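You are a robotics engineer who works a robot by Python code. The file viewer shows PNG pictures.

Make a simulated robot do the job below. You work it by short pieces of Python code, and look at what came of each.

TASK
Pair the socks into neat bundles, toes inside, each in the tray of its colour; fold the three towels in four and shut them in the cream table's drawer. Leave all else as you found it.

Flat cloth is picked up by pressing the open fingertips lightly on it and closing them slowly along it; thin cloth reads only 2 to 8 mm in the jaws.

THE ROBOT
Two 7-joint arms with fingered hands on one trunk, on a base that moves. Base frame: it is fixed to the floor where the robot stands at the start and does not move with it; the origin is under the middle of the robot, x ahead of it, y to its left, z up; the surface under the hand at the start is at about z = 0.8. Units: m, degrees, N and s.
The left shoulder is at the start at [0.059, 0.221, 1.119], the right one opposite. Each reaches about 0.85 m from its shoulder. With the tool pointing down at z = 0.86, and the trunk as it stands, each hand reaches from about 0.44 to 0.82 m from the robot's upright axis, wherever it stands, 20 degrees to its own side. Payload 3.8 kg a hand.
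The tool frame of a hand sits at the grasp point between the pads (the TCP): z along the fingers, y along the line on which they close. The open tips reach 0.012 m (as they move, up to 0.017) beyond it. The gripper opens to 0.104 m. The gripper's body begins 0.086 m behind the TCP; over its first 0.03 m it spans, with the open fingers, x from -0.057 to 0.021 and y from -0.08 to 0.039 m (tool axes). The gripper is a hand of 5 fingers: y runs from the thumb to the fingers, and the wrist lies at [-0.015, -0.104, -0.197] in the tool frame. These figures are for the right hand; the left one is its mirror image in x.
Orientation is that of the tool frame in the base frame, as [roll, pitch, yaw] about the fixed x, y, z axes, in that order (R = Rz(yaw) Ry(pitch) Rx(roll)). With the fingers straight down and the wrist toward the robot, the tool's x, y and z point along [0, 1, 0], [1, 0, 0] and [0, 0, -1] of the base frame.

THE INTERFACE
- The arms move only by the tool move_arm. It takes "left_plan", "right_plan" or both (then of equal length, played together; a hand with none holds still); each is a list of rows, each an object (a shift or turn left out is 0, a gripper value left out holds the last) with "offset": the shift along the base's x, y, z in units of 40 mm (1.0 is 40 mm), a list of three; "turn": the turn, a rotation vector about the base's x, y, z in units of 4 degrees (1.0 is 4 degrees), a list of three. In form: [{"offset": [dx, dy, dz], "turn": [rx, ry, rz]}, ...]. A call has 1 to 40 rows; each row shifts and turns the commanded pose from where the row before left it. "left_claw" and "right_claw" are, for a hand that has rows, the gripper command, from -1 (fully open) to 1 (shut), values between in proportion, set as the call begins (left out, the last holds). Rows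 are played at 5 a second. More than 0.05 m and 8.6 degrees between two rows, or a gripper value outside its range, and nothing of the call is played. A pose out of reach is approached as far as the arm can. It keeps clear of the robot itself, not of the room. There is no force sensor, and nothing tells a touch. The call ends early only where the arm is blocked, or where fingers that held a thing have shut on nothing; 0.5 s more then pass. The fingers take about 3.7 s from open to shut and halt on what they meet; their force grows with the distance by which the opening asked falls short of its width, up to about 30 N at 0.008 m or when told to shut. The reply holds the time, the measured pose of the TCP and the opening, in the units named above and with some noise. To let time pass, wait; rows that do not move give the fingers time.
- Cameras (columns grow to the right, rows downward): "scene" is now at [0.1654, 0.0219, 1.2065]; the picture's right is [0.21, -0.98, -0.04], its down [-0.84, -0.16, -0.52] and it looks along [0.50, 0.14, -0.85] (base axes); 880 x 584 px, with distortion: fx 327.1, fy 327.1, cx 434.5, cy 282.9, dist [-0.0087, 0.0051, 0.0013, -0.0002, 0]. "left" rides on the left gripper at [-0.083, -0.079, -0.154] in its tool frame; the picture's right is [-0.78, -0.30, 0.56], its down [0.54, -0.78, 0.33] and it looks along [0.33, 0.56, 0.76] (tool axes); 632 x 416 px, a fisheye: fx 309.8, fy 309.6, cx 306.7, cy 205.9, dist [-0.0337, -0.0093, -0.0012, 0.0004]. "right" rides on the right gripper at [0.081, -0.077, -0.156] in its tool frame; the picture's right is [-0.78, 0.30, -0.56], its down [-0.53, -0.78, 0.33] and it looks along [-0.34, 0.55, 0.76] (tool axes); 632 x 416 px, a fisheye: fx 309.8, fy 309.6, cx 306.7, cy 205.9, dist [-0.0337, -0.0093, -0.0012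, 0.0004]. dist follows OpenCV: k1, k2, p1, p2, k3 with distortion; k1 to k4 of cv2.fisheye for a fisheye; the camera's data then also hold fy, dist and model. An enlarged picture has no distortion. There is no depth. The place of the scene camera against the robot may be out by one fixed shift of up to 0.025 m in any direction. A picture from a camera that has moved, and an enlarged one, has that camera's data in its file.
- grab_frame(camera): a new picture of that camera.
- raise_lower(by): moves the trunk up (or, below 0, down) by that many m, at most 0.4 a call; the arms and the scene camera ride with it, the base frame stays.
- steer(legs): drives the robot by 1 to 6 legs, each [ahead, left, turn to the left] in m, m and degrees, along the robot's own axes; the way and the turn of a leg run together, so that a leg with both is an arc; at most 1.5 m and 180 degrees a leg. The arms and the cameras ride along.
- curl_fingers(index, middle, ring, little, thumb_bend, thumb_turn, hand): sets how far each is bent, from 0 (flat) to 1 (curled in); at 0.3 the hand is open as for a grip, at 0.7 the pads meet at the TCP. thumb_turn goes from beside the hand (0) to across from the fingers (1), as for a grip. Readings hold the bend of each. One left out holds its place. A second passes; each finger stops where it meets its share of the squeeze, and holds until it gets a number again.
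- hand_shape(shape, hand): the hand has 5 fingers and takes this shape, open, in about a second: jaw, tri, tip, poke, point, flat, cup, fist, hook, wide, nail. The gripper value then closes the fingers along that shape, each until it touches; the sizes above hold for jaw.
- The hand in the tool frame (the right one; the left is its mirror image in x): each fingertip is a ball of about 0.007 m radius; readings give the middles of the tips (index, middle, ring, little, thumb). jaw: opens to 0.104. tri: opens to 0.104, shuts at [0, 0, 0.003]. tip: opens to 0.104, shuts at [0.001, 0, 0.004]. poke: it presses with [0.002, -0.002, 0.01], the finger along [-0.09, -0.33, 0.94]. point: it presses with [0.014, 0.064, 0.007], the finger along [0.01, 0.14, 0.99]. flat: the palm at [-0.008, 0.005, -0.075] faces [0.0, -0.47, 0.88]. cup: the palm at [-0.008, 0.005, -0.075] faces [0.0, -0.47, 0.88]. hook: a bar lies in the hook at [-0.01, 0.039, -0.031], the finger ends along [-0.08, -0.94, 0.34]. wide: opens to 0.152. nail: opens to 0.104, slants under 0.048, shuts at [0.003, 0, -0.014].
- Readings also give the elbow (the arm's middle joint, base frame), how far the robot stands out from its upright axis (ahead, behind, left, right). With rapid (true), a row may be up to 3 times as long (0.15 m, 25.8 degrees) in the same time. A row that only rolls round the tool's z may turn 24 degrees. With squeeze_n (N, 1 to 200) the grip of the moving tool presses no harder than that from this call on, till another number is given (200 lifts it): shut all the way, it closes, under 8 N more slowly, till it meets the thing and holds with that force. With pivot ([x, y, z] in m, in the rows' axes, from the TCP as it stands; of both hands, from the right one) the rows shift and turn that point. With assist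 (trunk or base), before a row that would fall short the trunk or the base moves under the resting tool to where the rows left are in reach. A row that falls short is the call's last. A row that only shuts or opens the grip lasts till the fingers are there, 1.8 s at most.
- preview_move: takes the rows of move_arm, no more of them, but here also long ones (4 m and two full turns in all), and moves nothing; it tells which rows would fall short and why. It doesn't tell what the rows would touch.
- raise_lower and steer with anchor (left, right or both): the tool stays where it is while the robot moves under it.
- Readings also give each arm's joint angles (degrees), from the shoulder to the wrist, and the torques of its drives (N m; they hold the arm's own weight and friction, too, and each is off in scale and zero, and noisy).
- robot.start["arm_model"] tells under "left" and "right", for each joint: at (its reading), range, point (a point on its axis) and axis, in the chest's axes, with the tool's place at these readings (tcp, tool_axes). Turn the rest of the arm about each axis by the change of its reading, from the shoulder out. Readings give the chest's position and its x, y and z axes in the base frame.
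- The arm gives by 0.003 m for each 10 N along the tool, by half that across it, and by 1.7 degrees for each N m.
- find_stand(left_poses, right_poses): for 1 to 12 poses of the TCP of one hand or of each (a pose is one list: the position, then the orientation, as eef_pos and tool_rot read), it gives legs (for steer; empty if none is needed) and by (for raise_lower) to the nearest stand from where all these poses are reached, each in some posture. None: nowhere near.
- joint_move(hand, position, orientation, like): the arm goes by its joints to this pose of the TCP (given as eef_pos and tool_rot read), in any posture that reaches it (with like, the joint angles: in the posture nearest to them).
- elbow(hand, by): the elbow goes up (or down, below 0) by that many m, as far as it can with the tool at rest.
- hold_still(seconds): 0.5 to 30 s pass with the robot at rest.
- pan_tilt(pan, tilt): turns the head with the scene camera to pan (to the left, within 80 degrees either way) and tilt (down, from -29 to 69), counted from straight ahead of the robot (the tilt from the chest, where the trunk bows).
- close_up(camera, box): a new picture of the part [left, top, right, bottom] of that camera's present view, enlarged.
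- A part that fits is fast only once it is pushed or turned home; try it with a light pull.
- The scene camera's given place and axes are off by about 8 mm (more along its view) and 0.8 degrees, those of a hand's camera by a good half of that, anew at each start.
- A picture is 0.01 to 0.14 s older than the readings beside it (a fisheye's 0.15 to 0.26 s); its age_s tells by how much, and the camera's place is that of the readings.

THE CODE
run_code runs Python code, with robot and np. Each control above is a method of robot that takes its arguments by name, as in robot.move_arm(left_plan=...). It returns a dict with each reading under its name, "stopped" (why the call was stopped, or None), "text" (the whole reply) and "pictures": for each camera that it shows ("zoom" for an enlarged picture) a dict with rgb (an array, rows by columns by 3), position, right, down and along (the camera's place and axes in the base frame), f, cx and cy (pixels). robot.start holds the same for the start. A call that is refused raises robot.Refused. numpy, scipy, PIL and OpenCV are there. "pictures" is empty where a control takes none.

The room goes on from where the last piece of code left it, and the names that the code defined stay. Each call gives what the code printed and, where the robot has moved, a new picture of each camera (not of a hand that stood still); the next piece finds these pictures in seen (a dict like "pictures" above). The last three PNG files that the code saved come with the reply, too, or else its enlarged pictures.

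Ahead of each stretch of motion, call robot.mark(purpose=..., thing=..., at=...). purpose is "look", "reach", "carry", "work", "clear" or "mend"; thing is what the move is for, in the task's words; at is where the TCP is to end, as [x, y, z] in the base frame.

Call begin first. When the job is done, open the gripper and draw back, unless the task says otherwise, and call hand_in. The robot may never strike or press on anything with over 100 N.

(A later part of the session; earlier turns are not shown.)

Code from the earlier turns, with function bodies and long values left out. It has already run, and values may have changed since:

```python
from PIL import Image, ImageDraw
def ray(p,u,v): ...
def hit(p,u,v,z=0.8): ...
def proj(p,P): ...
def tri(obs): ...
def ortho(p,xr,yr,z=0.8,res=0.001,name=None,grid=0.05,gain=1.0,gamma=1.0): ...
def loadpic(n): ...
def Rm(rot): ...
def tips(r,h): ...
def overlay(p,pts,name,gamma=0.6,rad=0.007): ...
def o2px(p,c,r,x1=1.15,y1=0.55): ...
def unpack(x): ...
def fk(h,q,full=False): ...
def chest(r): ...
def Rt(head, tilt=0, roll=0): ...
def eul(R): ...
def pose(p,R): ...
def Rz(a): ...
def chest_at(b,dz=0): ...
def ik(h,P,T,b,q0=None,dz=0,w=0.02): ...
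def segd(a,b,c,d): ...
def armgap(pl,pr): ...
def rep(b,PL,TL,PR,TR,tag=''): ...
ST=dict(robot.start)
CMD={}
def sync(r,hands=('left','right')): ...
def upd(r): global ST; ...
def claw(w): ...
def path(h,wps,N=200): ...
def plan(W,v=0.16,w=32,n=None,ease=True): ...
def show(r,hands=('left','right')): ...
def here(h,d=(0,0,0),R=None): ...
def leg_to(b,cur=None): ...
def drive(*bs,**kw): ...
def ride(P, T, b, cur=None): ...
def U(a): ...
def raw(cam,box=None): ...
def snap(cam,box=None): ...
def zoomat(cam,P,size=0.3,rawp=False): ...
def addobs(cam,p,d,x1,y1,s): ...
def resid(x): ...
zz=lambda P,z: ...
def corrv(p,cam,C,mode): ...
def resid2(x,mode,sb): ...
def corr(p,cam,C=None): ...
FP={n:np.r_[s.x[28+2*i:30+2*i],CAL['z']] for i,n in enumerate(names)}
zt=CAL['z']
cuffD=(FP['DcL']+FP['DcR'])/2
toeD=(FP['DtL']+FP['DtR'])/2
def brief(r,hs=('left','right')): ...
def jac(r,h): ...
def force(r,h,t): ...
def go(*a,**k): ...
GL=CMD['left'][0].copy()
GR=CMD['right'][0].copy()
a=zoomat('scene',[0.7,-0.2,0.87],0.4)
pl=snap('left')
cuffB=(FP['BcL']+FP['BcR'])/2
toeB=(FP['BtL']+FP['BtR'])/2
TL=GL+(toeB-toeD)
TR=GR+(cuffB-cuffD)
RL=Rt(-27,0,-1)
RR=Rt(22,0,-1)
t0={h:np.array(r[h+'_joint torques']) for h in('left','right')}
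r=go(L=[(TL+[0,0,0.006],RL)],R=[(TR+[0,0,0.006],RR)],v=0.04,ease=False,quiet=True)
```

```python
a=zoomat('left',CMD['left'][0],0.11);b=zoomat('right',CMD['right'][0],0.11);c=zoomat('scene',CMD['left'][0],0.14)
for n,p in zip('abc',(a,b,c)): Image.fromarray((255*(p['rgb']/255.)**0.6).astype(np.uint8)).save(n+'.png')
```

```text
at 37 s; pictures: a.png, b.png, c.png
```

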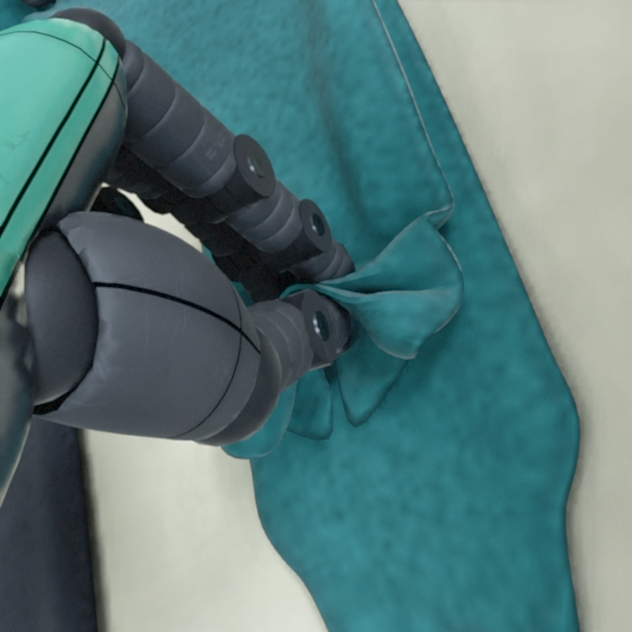

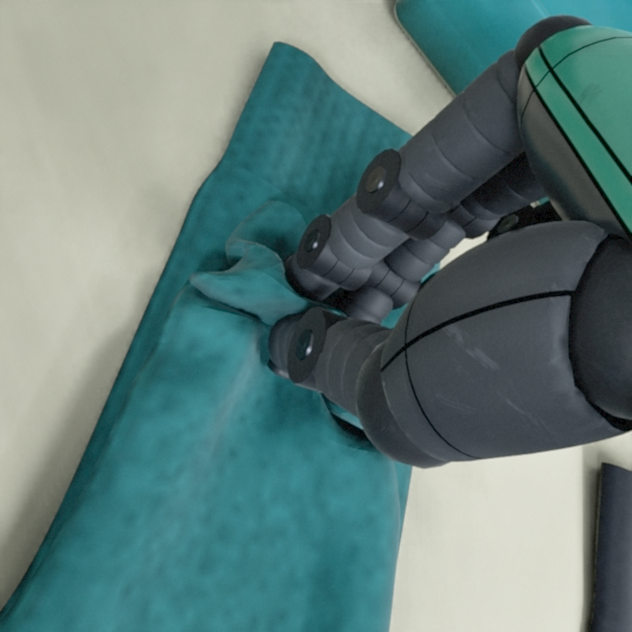

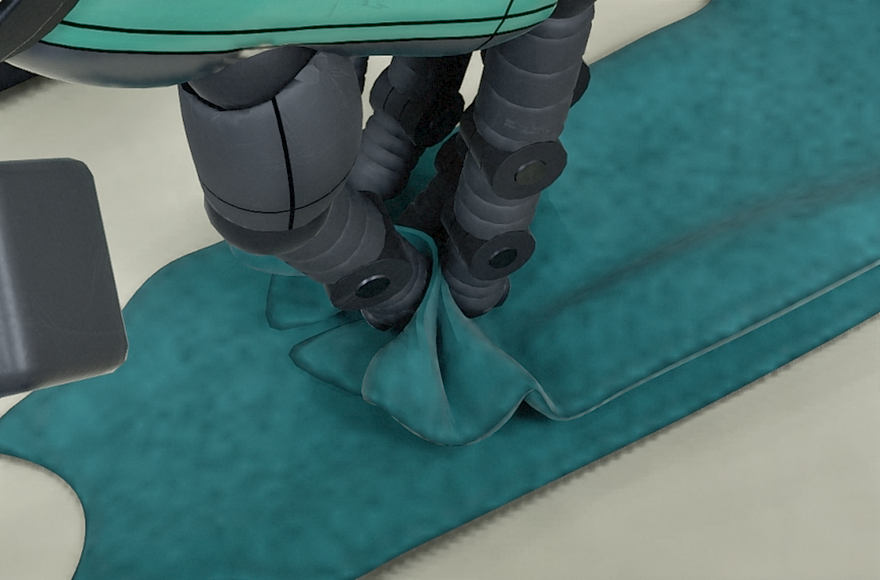

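```python
robot.mark(purpose='work',thing='teal socks',at=[float(TR[0]),float(TR[1]),0.82])
r=go(L=[(zz(TL,0.812),RL)],R=[(zz(TR,0.819),RR)],n=1,ease=False,quiet=True);brief(r)
print(force(r,'left',t0['left']),force(r,'right',t0['right']))
r=go(L=[here('left',-U(-27)*0.03)],R=[here('right',U(22)*0.03)],lw=0.06,rw=0.06,n=11,ease=False,quiet=True);brief(r)
print(force(r,'left',t0['left']),force(r,'right',t0['right']))
def gam(p,n,g=0.6): Image.fromarray((255*(p['rgb']/255.)**g).astype(np.uint8)).save(n+'.png')
gam(zoomat('left',CMD['left'][0],0.14),'a');gam(zoomat('right',CMD['right'][0],0.14),'b')
ortho(zoomat('scene',[0.68,0.14,0.81],0.55),(0.4,1.0),(-0.15,0.45),z=zt+0.002,name='o0.png',gamma=0.7);
```

```text
l cmdz 0.8120 z 0.8136 rot [-0.1 -0.   0.3] w 0.0 tq [11.18, -0.01, 4.73, 4.66, 0.22, 0.42, 0.08] tipz [0.0046, 0.0054, 0.001, -0.012, 0.0027]
r cmdz 0.8190 z 0.8202 rot [ 0.3 -0.1 -0. ] w 0.0 tq [15.02, 0.8, 3.81, 6.72, -0.49, 0.05, -0.19] tipz [0.0043, 0.0041, 0.0004, -0.0121, 0.0026]
[ 0.9259 -0.1489  1.528 ] [0.7984 0.6313 1.4866]
l cmdz 0.8120 z 0.8132 rot [-0.2  0.   0.3] w 0.0267 tq [11.23, 0.26, 4.92, 4.58, 0.36, 0.27, 0.08] tipz [0.0042, 0.0046, -0.0004, -0.0114, 0.0024]
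r cmdz 0.8190 z 0.8195 rot [ 0.2 -0.  -0. ] w 0.0598 tq [16.96, 1.1, 4.25, 7.01, -0.79, 0.59, -0.15] tipz [0.0038, 0.0039, 0.0006, -0.012, 0.0025]
[ 2.1438 -0.3153  0.8388] [-1.2365 -0.8055  0.0972]
at 40 s; pictures: scene, right, left, a.png, b.png, o0.png
```

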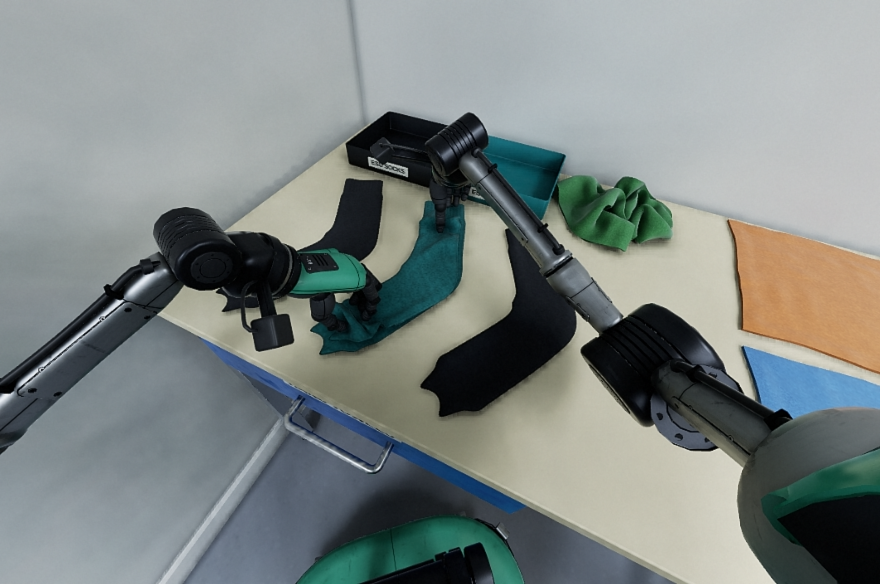

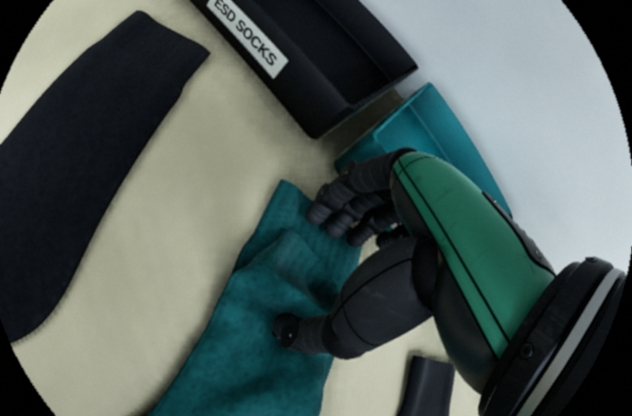

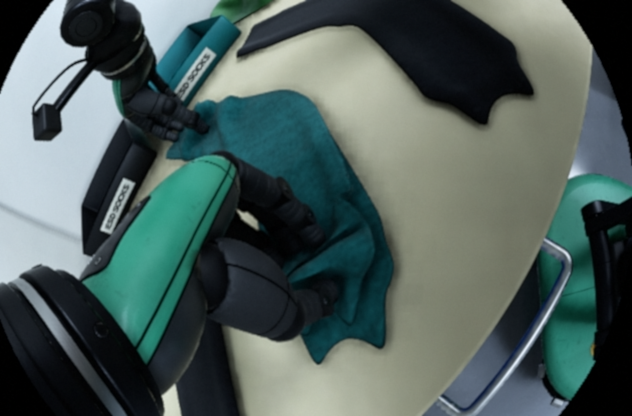

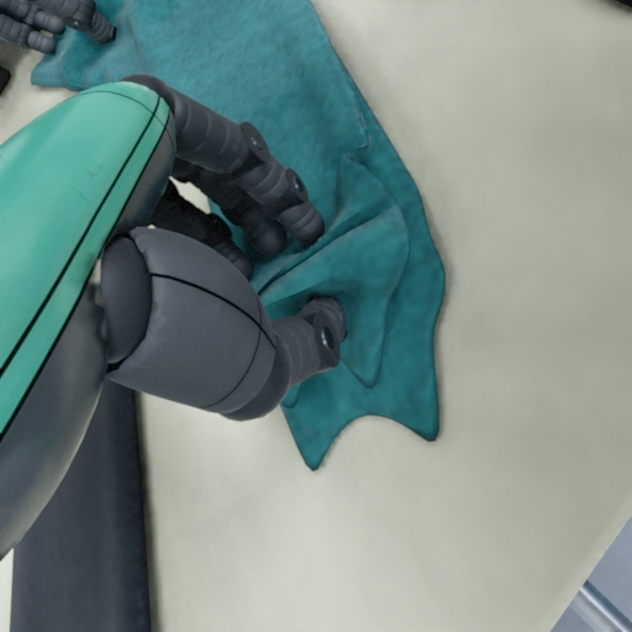

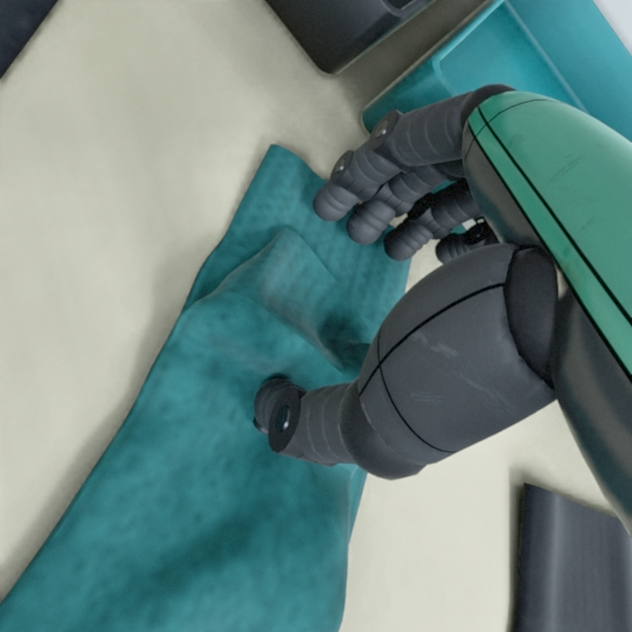

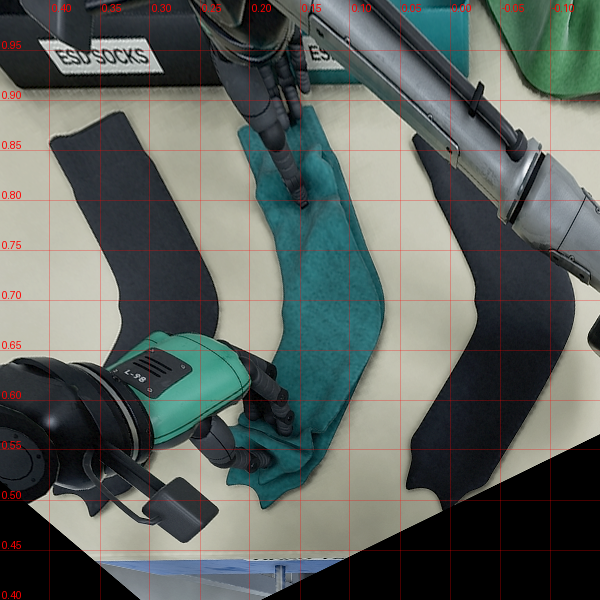

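```python
print(ST['text'])
r=robot.grab_frame(camera='left');print(r['text'])
gam(zoomat('scene',[0.55,0.17,0.81],0.16),'a');gam(zoomat('scene',[0.84,0.16,0.81],0.16),'b')
```

```text
t: 40.4
left_eef_pos: [0.549, 0.1731, 0.8132]
left_tool_rot: [178.9, 0.2, 63.3]
left_gripper_width: 0.0267
left_shape: jaw
left_bend: [0.61, 0.57, 0.63, 0.63, 0.6, 1.0]
left_fingertips: [[-0.0056, 0.0193, 0.0042], [0.0111, 0.0246, 0.0046], [0.0264, 0.0173, -0.0004], [0.0421, 0.0189, -0.0114], [-0.0006, -0.0171, 0.0024]]
left_joint angles: [46.5, 30.7, -50.4, 113.0, 55.0, -71.3, -7.8]
left_joint torques: [11.23, 0.26, 4.92, 4.58, 0.36, 0.27, 0.08]
left_elbow: [0.1531, 0.3169, 0.919]
right_eef_pos: [0.8353, 0.1632, 0.8195]
right_tool_rot: [178.9, -0.2, 112.0]
right_gripper_width: 0.0598
right_shape: jaw
right_bend: [0.47, 0.47, 0.47, 0.47, 0.47, 0.99]
right_fingertips: [[0.0066, 0.0369, 0.0038], [-0.0112, 0.0368, 0.0039], [-0.028, 0.0377, 0.0006], [-0.0423, 0.0399, -0.012], [0.0003, -0.0383, 0.0025]]
right_joint angles: [49.0, 20.2, -27.9, 84.6, 9.4, -82.4, 40.8]
right_joint torques: [16.96, 1.1, 4.25, 7.01, -0.79, 0.59, -0.15]
right_elbow: [0.5969, -0.172, 0.919]
left joints allow a turn about the tool's z of: [180.0, -90.0]
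right joints allow a turn about the tool's z of: [80.0, -100.0]
trunk travel left (down, up): [-0.2, 0.257]
robot x, y, heading: [0.2006, -0.0978, 39.9]
stands out: [0.72, 0.37, 0.42, 0.38]
chest position: [0.2175, -0.0876, 1.1257]
chest axes: [[0.7531, 0.6348, -0.1726], [-0.6445, 0.7646, 0.0], [0.132, 0.1112, 0.985]]
head pan, tilt: [-15.1, 39.9]
taken
at 40 s; pictures: a.png, b.png
```

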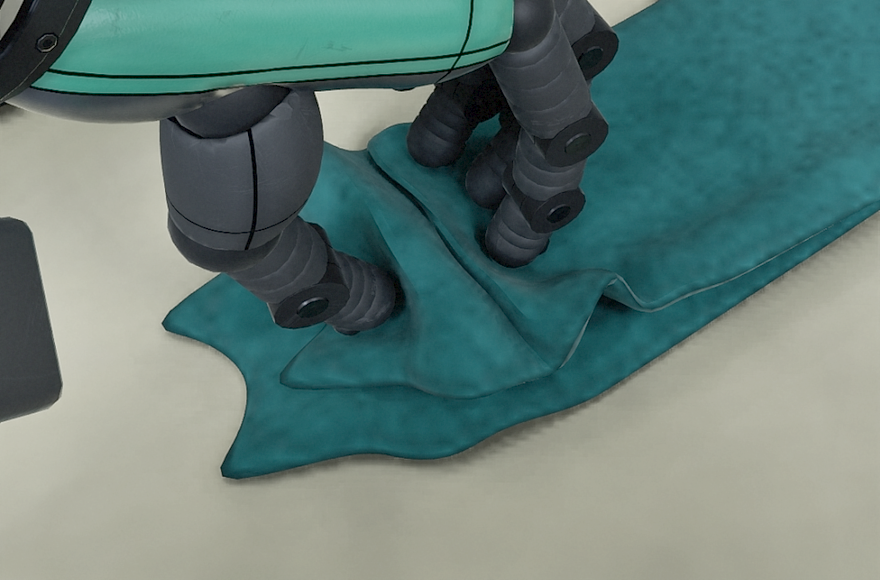

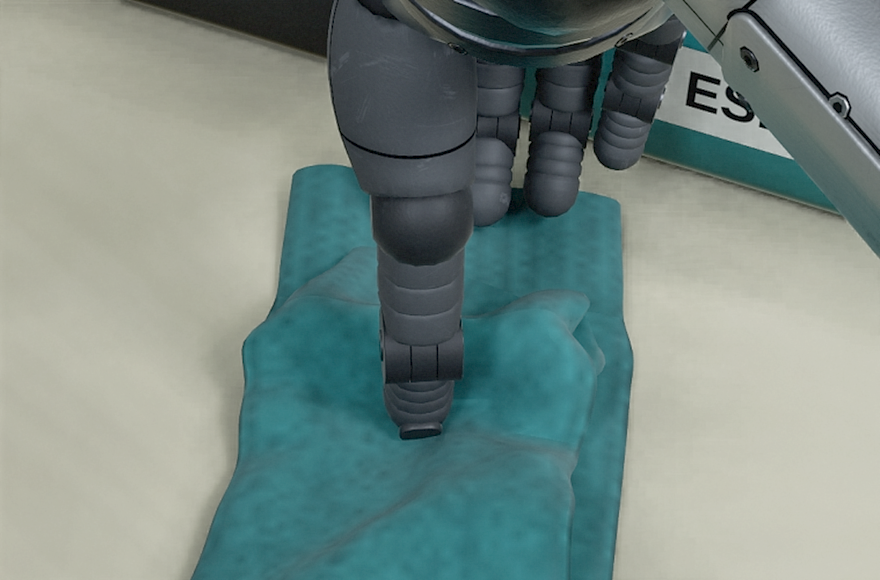

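```python
robot.mark(purpose='reach',thing='toes of the teal socks',at=[0.545,0.175,0.812])
PL=np.array([0.547,0.176,0])
r=go(L=[here('left',[0,0,0.008]),(zz(PL,0.824),RL),(zz(PL,0.819),RL)],R=[here('right',[0,0,0.03]),([0.84,0.12,0.88],Rt(35)),([0.84,0.06,0.89],Rt(50))],lw=0.05,rw=0.05,v=0.1)
t0={h:np.array(r[h+'_joint torques']) for h in('left','right')}
gam(zoomat('left',CMD['left'][0],0.14),'a');gam(zoomat('scene',[0.84,0.16,0.81],0.16),'b')
ortho(zoomat('scene',[0.68,0.14,0.81],0.55),(0.4,1.0),(-0.15,0.45),z=zt+0.002,name='o0.png',gamma=0.7);
```

```text
t 42.8 stopped None base [0.2006, -0.0978, 39.9] chest [0.2175, -0.0878, 1.1264]
  left [0.5475, 0.1748, 0.8195] err mm [ 0.5 -1.2  0.5] deg [-0.2  0.   0.3] w 0.0493 elb [0.1531, 0.3179, 0.9221] q [46.9, 31.0, -50.0, 113.4, 55.6, -72.0, -7.7]
     tq [11.31, 0.23, 5.72, 5.28, 0.3, 0.65, 0.09] bend [0.51, 0.51, 0.51, 0.51, 0.51, 1.0] tipz [0.8156 0.8163 0.8203 0.8321 0.8157]
  right [0.8397, 0.0588, 0.8908] err mm [-0.3 -1.2  0.8] deg [ 0.1 -0.2  0. ] w 0.0499 elb [0.616, -0.2721, 0.9369] q [41.7, 38.6, -12.9, 100.7, 41.6, -83.9, 8.2]
     tq [14.78, 4.87, 5.39, 6.31, -0.23, 0.63, -0.15] bend [0.51, 0.5, 0.51, 0.51, 0.51, 1.0] tipz [0.8874 0.887  0.8911 0.903  0.8876]
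at 43 s; pictures: scene, right, left, a.png, b.png, o0.png
```

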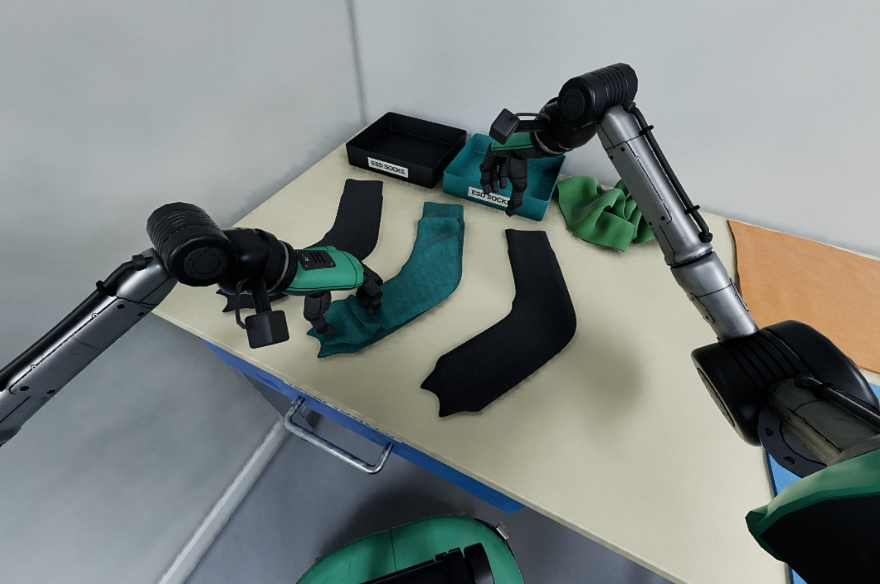

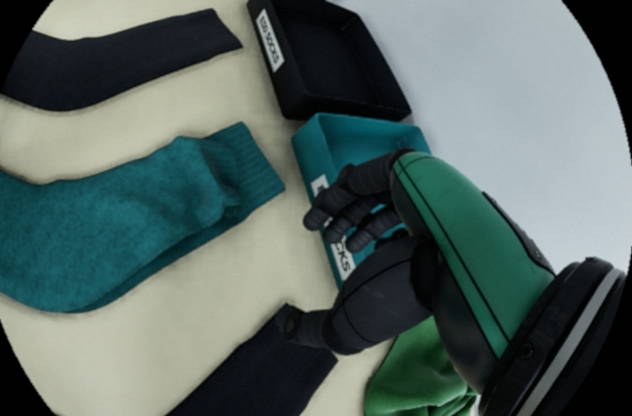

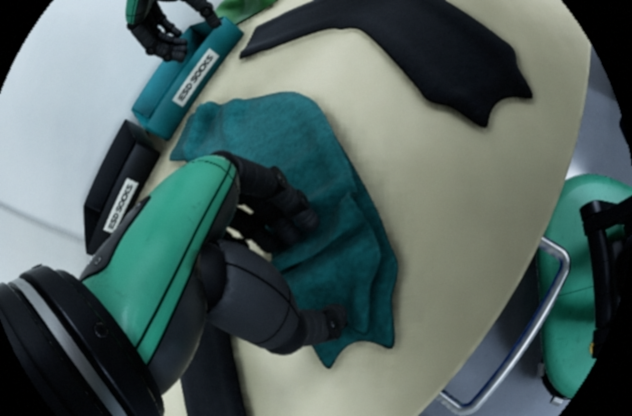

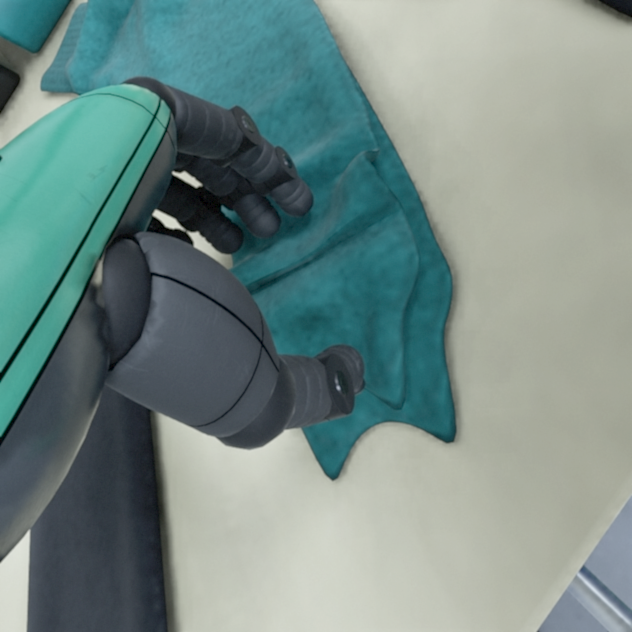

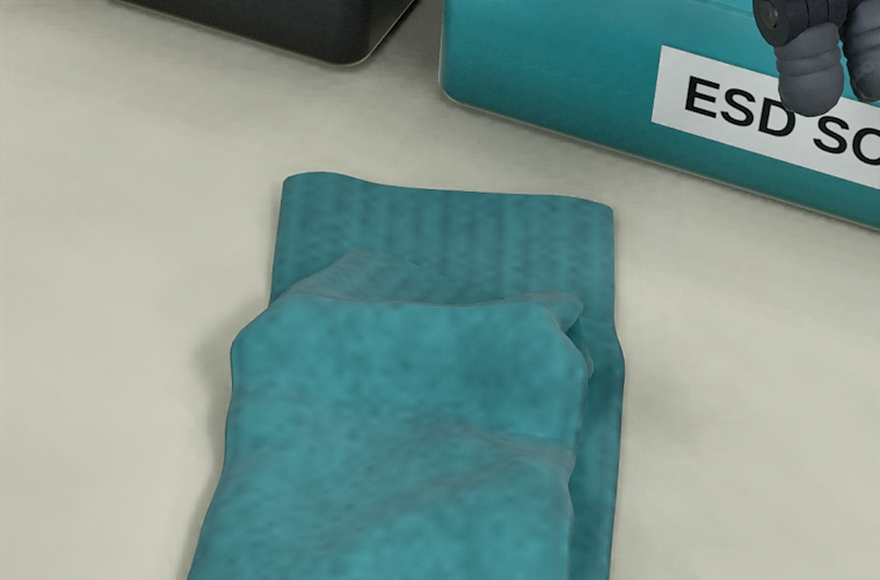

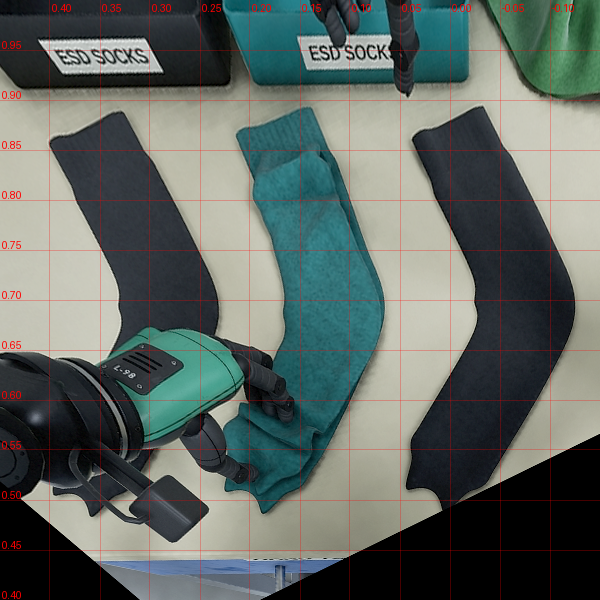

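```python
robot.mark(purpose='work',thing='toes of the teal socks',at=[0.666,0.144,0.825])
r=go(L=[(zz(PL,0.8105),RL)],n=2,ease=False,quiet=True);print(force(r,'left',t0['left']))
r=go(L=[here('left',U(-27)*0.022)],lw=0,n=10,ease=False,quiet=True);brief(r,['left']);print(force(r,'left',t0['left']))
G=CMD['left'][0].copy();print(G)
r=go(L=[(G+U(-24)*0.01+[0,0,0.025],Rt(-24,0,-1)),(G+U(-20)*0.04+[0,0,0.048],Rt(-18,0,-1))],v=0.08)
gam(zoomat('left',CMD['left'][0],0.16),'a');gam(zoomat('scene',[0.6,0.16,0.83],0.25),'b');gam(zoomat('right',[0.6,0.16,0.83],0.3),'c')
```

```text
[-0.2011  0.1782  3.4398]
l cmdz 0.8105 z 0.8129 rot [ 0.2 -0.1 -0.2] w 0.0 tq [10.29, 0.23, 4.25, 3.87, 0.0, 0.37, 0.01] tipz [0.0047, 0.004, 0.0014, -0.0121, 0.0037]
[-1.5632  0.0311  4.805 ]
[0.5666 0.166  0.8105]
t 47.9 stopped None base [0.2006, -0.0978, 39.9] chest [0.2176, -0.0877, 1.1264]
  left [0.6049, 0.1513, 0.8586] err mm [ 0.7 -1.   0.1] deg [ 0.1  0.3 -0.2] w 0.0 elb [0.2201, 0.2989, 0.9299] q [54.5, 19.0, -52.1, 106.7, 47.2, -78.0, 4.9]
     tq [12.75, -1.59, 5.5, 5.34, 0.04, 0.66, 0.07] bend [0.68, 0.7, 0.71, 0.72, 0.68, 1.0] tipz [0.8536 0.8536 0.8577 0.8707 0.8548]
at 49 s; pictures: scene, left, a.png, b.png, c.png
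```

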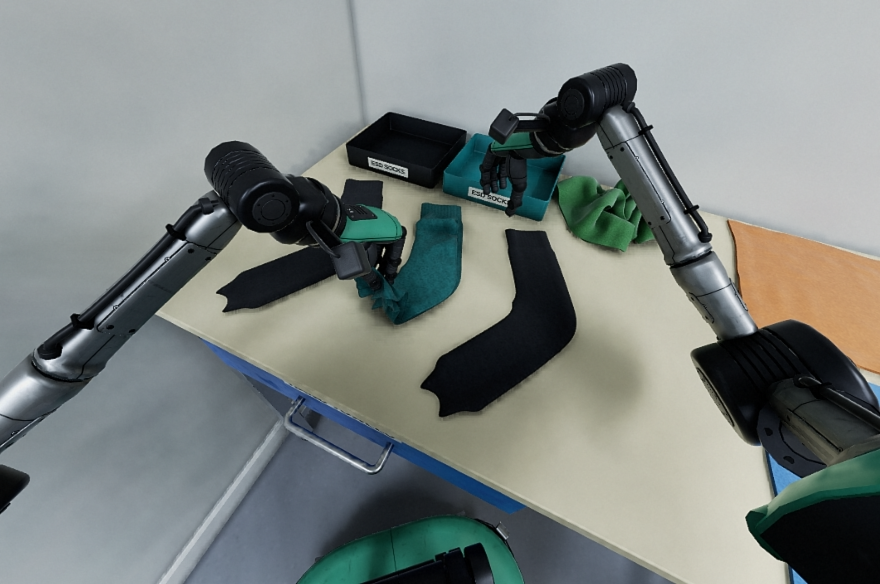

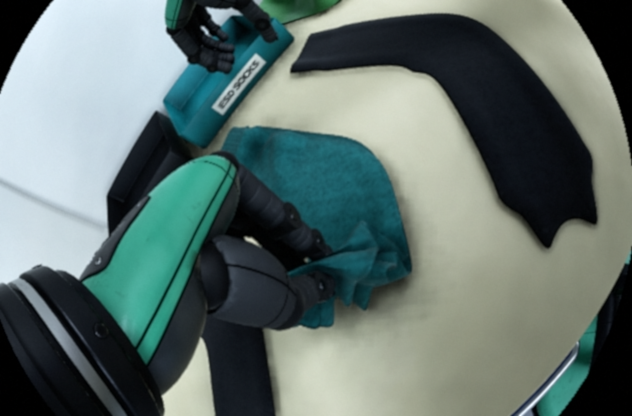

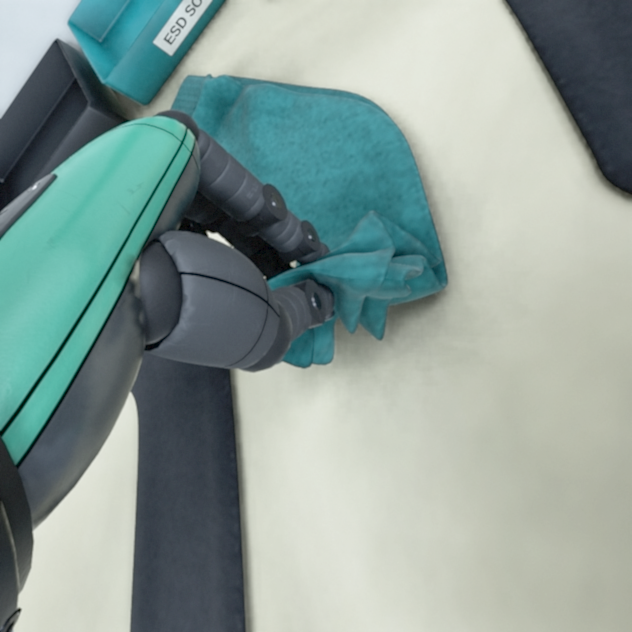

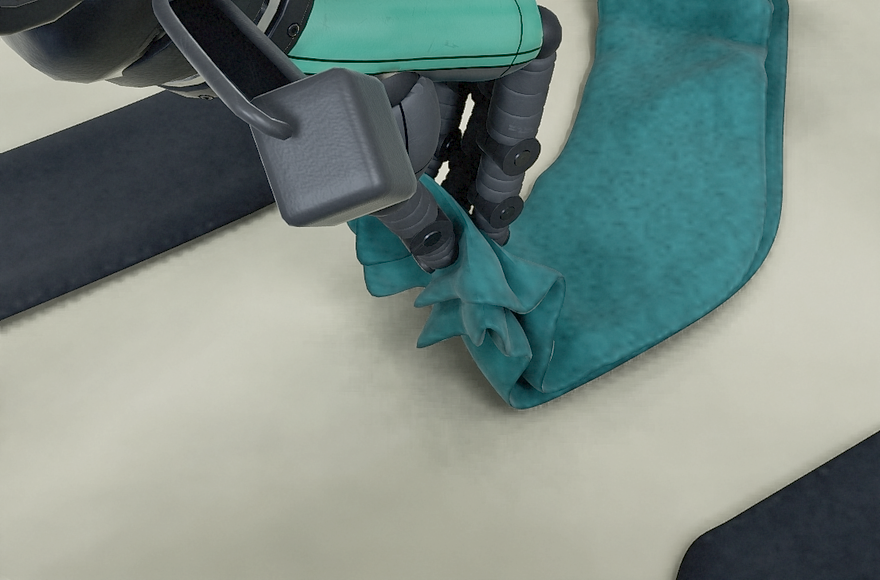

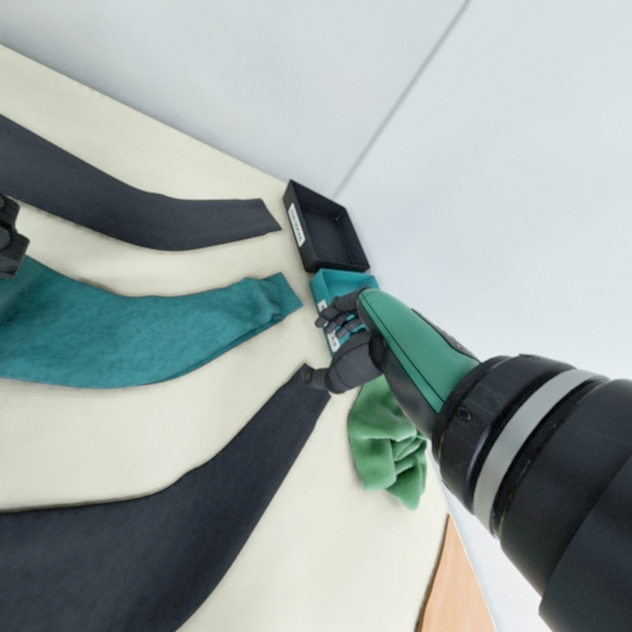

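```python
E=np.array([0.674,0.140,0.824])
r=go(L=[([0.645,0.143,0.853],Rt(-11,0,-1)),(E,Rt(-8,0,-3))],v=0.08,quiet=True)
gam(zoomat('scene',[0.67,0.14,0.82],0.22),'a')
r=go(L=[(E+U(-8)*0.012,None)],lw=0.03,n=5,ease=False,quiet=True);brief(r,['left'])
gam(zoomat('scene',[0.67,0.14,0.82],0.22),'b')
r=go(L=[(E+U(-8)*0.08+[0,0,-0.002],Rt(-8,0,-6)),(E+U(-8)*0.095+[0,0,0.03],Rt(-8,0,-6))],v=0.08)
gam(zoomat('scene',[0.67,0.14,0.82],0.22),'c')
```

```text
l cmdz 0.8240 z 0.824 rot [ 0.1 -0.   0.1] w 0.0344 tq [13.58, -3.31, 5.07, 6.1, -0.02, 0.64, 0.11] tipz [0.0042, 0.0043, -0.0003, -0.0121, 0.003]
t 57.5 stopped None base [0.2006, -0.0978, 39.9] chest [0.2177, -0.0875, 1.126]
  left [0.7684, 0.1262, 0.8537] err mm [ 0.3 -0.6 -0.3] deg [0.1 0.1 0.2] w 0.031 elb [0.3329, 0.25, 1.002] q [74.0, -2.0, -67.2, 67.0, 46.0, -57.6, 15.2]
     tq [15.73, -3.91, 6.36, 4.49, 0.03, 0.77, 0.05] bend [0.58, 0.58, 0.59, 0.58, 0.58, 1.0] tipz [0.8518 0.8518 0.8564 0.8684 0.8483]
at 58 s; pictures: scene, left, a.png, b.png, c.png
```

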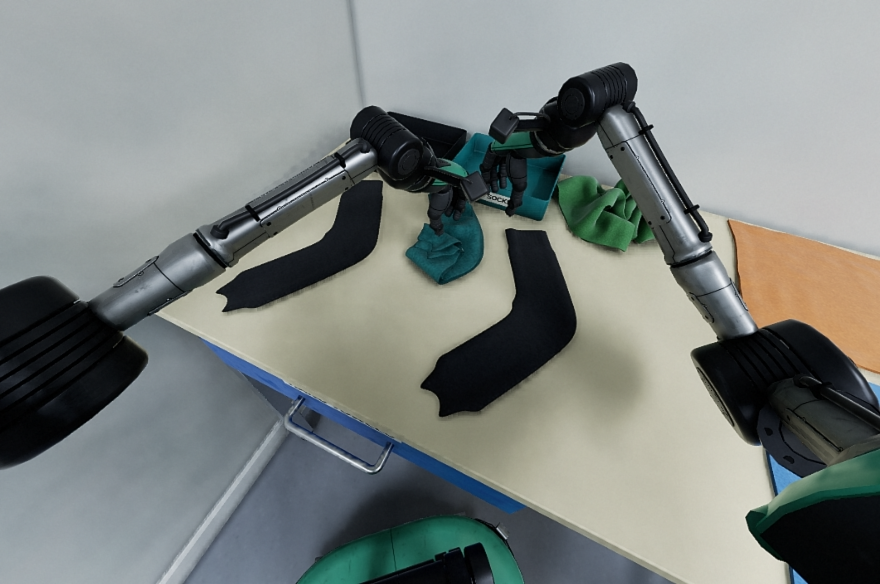

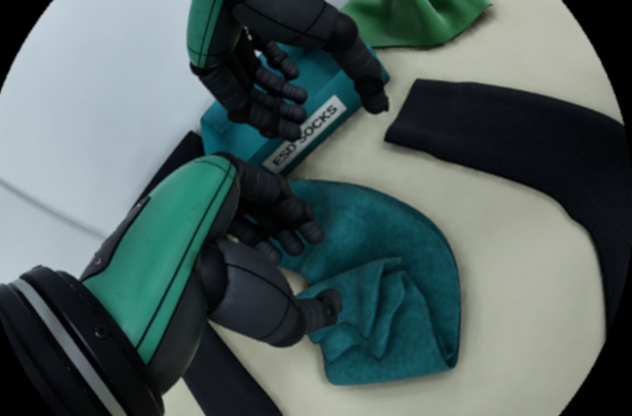

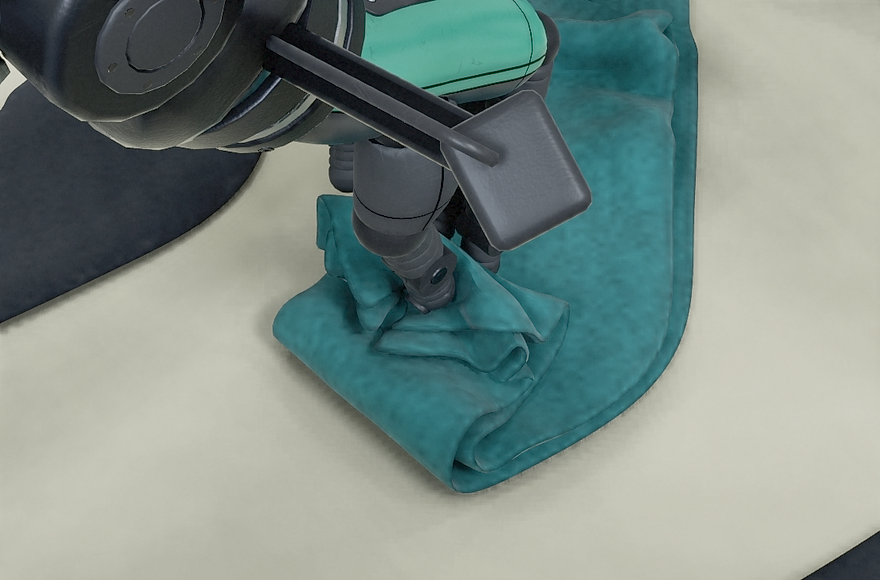

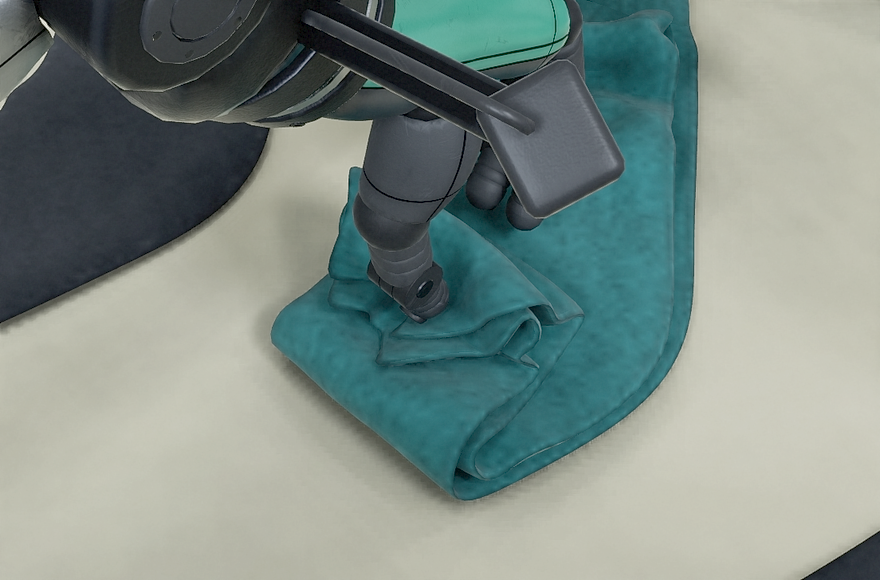

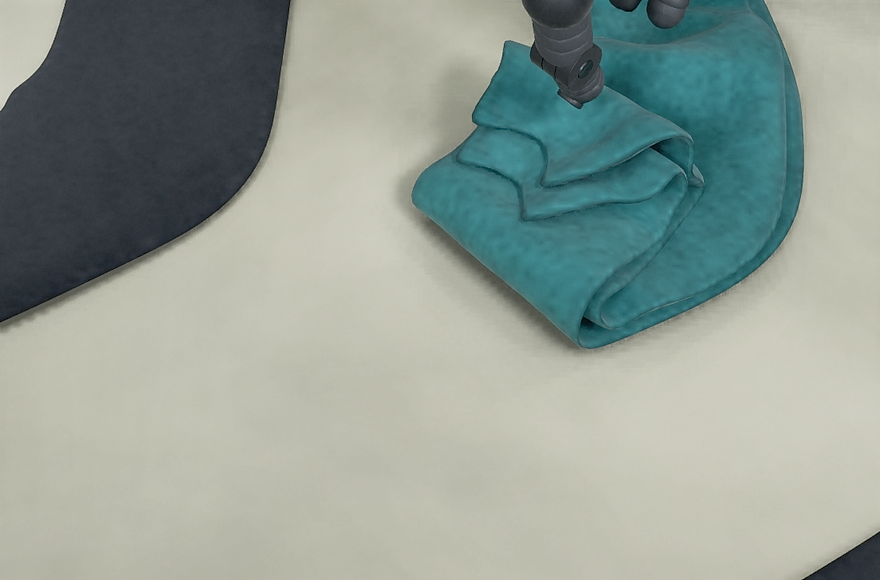

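```python
robot.mark(purpose='clear',thing='teal socks',at=[0.52,0.27,0.92])
r=go(L=[([0.72,0.17,0.89],Rt(0)),([0.50,0.28,0.92],Rt(15))],v=0.2)
p=zoomat('scene',[0.75,0.14,0.81],0.36);gam(p,'a')
ortho(p,(0.55,1.0),(-0.08,0.37),z=zt+0.006,name='o0.png',gamma=0.7,res=0.0006);
gam(snap('right'),'b')
```

```text
t 60.3 stopped None base [0.2006, -0.0978, 39.9] chest [0.2179, -0.0874, 1.1254]
  left [0.5005, 0.2792, 0.9199] err mm [ 0.5 -0.8 -0.1] deg [ 0.2  0.1 -0.1] w 0.031 elb [0.1043, 0.3838, 1.0211] q [66.2, 51.2, -54.5, 126.9, 53.6, -80.1, 40.1]
     tq [11.11, 1.84, 6.69, 1.98, -0.37, 0.52, 0.13] bend [0.58, 0.58, 0.59, 0.58, 0.58, 1.0] tipz [0.9156 0.9156 0.9203 0.9321 0.9168]
at 60 s; pictures: scene, left, a.png, o0.png, b.png
```

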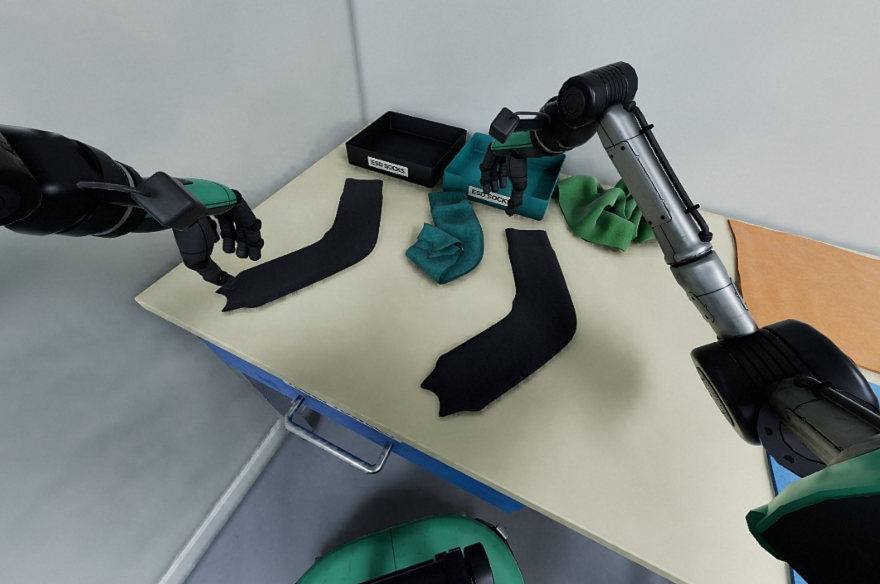

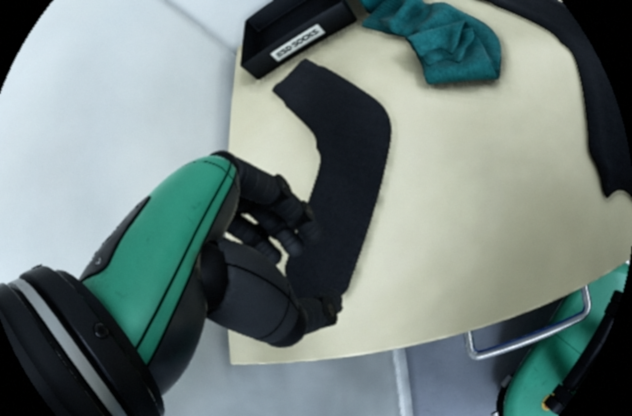

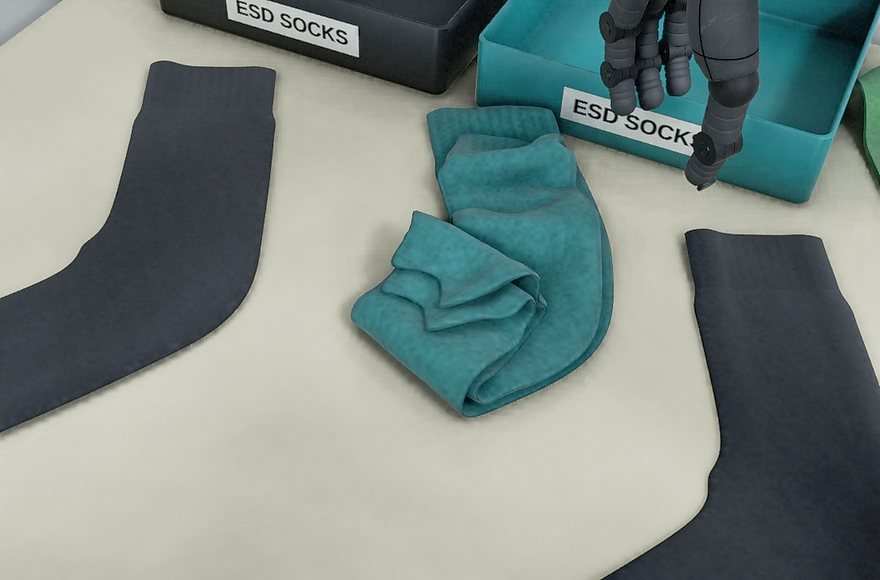

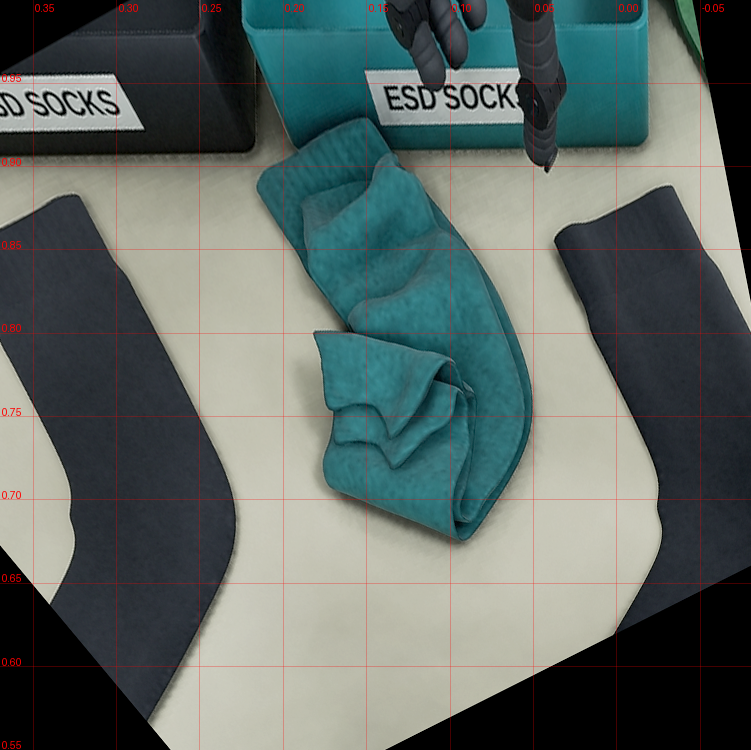

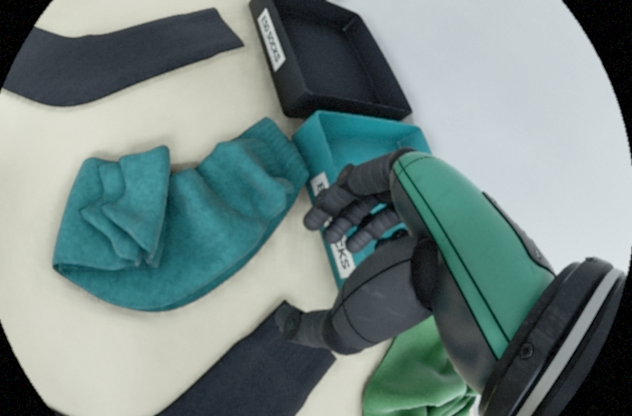

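```python
PR=np.array([0.861,0.160,0]);RR=Rt(15,0,-1)
robot.mark(purpose='reach',thing='cuffs of the teal socks',at=[0.861,0.16,0.817])
r=go(R=[([0.853,0.14,0.88],Rt(22,0,-1)),(zz(PR,0.838),RR)],rw=0.04,v=0.12)
t0['right']=np.array(r['right_joint torques'])
gam(zoomat('right',CMD['right'][0],0.18),'a');gam(zoomat('scene',[0.87,0.16,0.82],0.2),'b')
```

```text
t 62.5 stopped None base [0.2006, -0.0978, 39.9] chest [0.2177, -0.0874, 1.1254]
  right [0.8599, 0.1587, 0.838] err mm [-1.1 -1.3  0. ] deg [ 0.  -0.1 -0.2] w 0.0403 elb [0.606, -0.1581, 0.9341] q [53.7, 19.3, -27.9, 79.8, 7.2, -85.3, 44.9]
     tq [18.08, 0.7, 3.79, 7.43, -0.79, 0.48, -0.1] bend [0.55, 0.55, 0.54, 0.55, 0.54, 1.0] tipz [0.8347 0.8345 0.8392 0.851  0.8338]
at 63 s; pictures: scene, right, a.png, b.png
```

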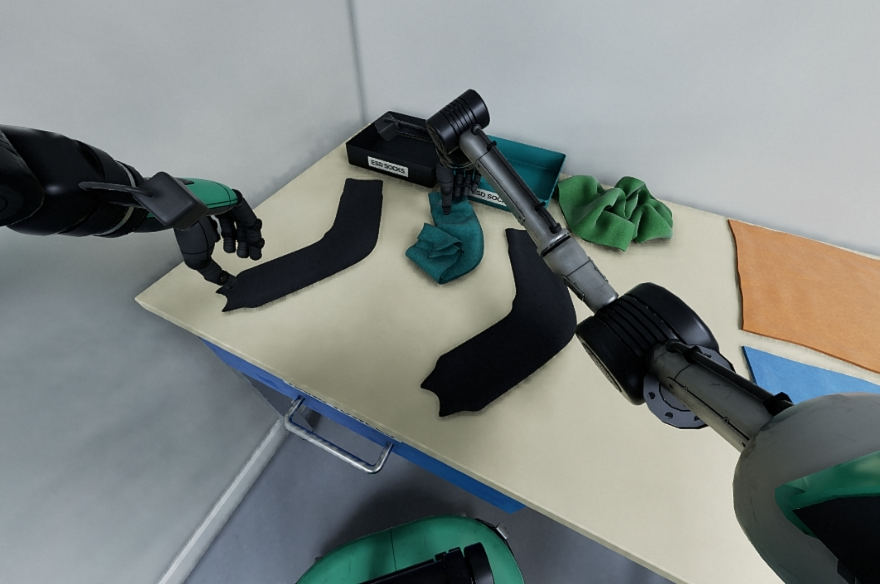

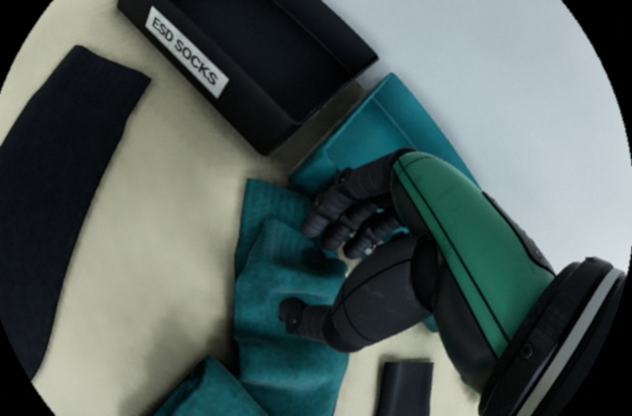

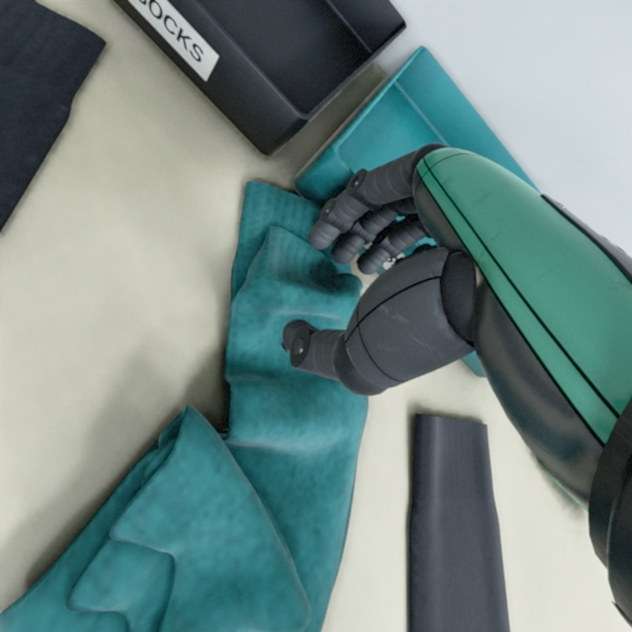

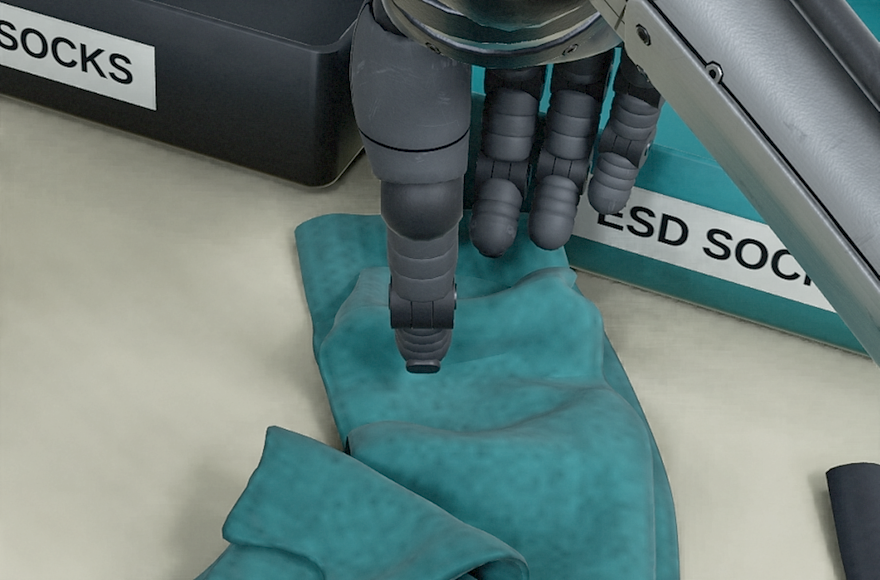

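```python
PR=np.array([0.865,0.161,0])
r=go(R=[(zz(PR,0.8165),RR)],v=0.04,ease=False,quiet=True);brief(r,['right']);print(force(r,'right',t0['right']))
robot.mark(purpose='work',thing='cuffs of the teal socks',at=[0.69,0.147,0.84])
r=go(R=[here('right',-U(15)*0.016)],rw=0,n=8,ease=False,quiet=True);brief(r,['right']);print(force(r,'right',t0['right']))
G=CMD['right'][0].copy()
r=go(R=[([0.835,0.153,0.855],Rt(10)),([0.79,0.142,0.893],Rt(0)),([0.745,0.142,0.895],Rt(-8))],v=0.09)
gam(zoomat('right',CMD['right'][0],0.22),'a');gam(zoomat('scene',[0.75,0.14,0.84],0.25),'b');gam(zoomat('left',[0.75,0.14,0.84],0.2),'c')
```

```text
r cmdz 0.8165 z 0.8188 rot [ 0.1 -0.2 -0.1] w 0.0406 tq [15.71, 1.29, 3.73, 6.87, -0.71, 0.18, -0.15] tipz [0.0038, 0.004, -0.0007, -0.0124, 0.0037]
[-0.0059  0.7387  2.3887]
r cmdz 0.8165 z 0.82 rot [ 0.2 -0.3 -0.1] w 0.0 tq [14.14, 1.1, 3.03, 5.95, -0.31, -0.06, -0.19] tipz [0.0048, 0.0049, 0.0011, -0.0107, 0.0045]
[0.688  0.5094 5.1407]
t 68.4 stopped None base [0.2006, -0.0978, 39.9] chest [0.2178, -0.0878, 1.1261]
  right [0.7447, 0.1405, 0.8949] err mm [-0.3 -1.5 -0.1] deg [0.1 0.1 0.1] w 0.0 elb [0.5349, -0.1049, 0.8979] q [45.5, 1.4, -21.2, 99.2, -22.4, -115.0, 54.0]
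     tq [15.89, -1.4, 1.2, 7.0, -0.72, 0.31, -0.12] bend [0.68, 0.71, 0.72, 0.72, 0.7, 1.0] tipz [0.8897 0.89   0.8937 0.9062 0.8916]
at 69 s; pictures: scene, right, a.png, b.png, c.png
```

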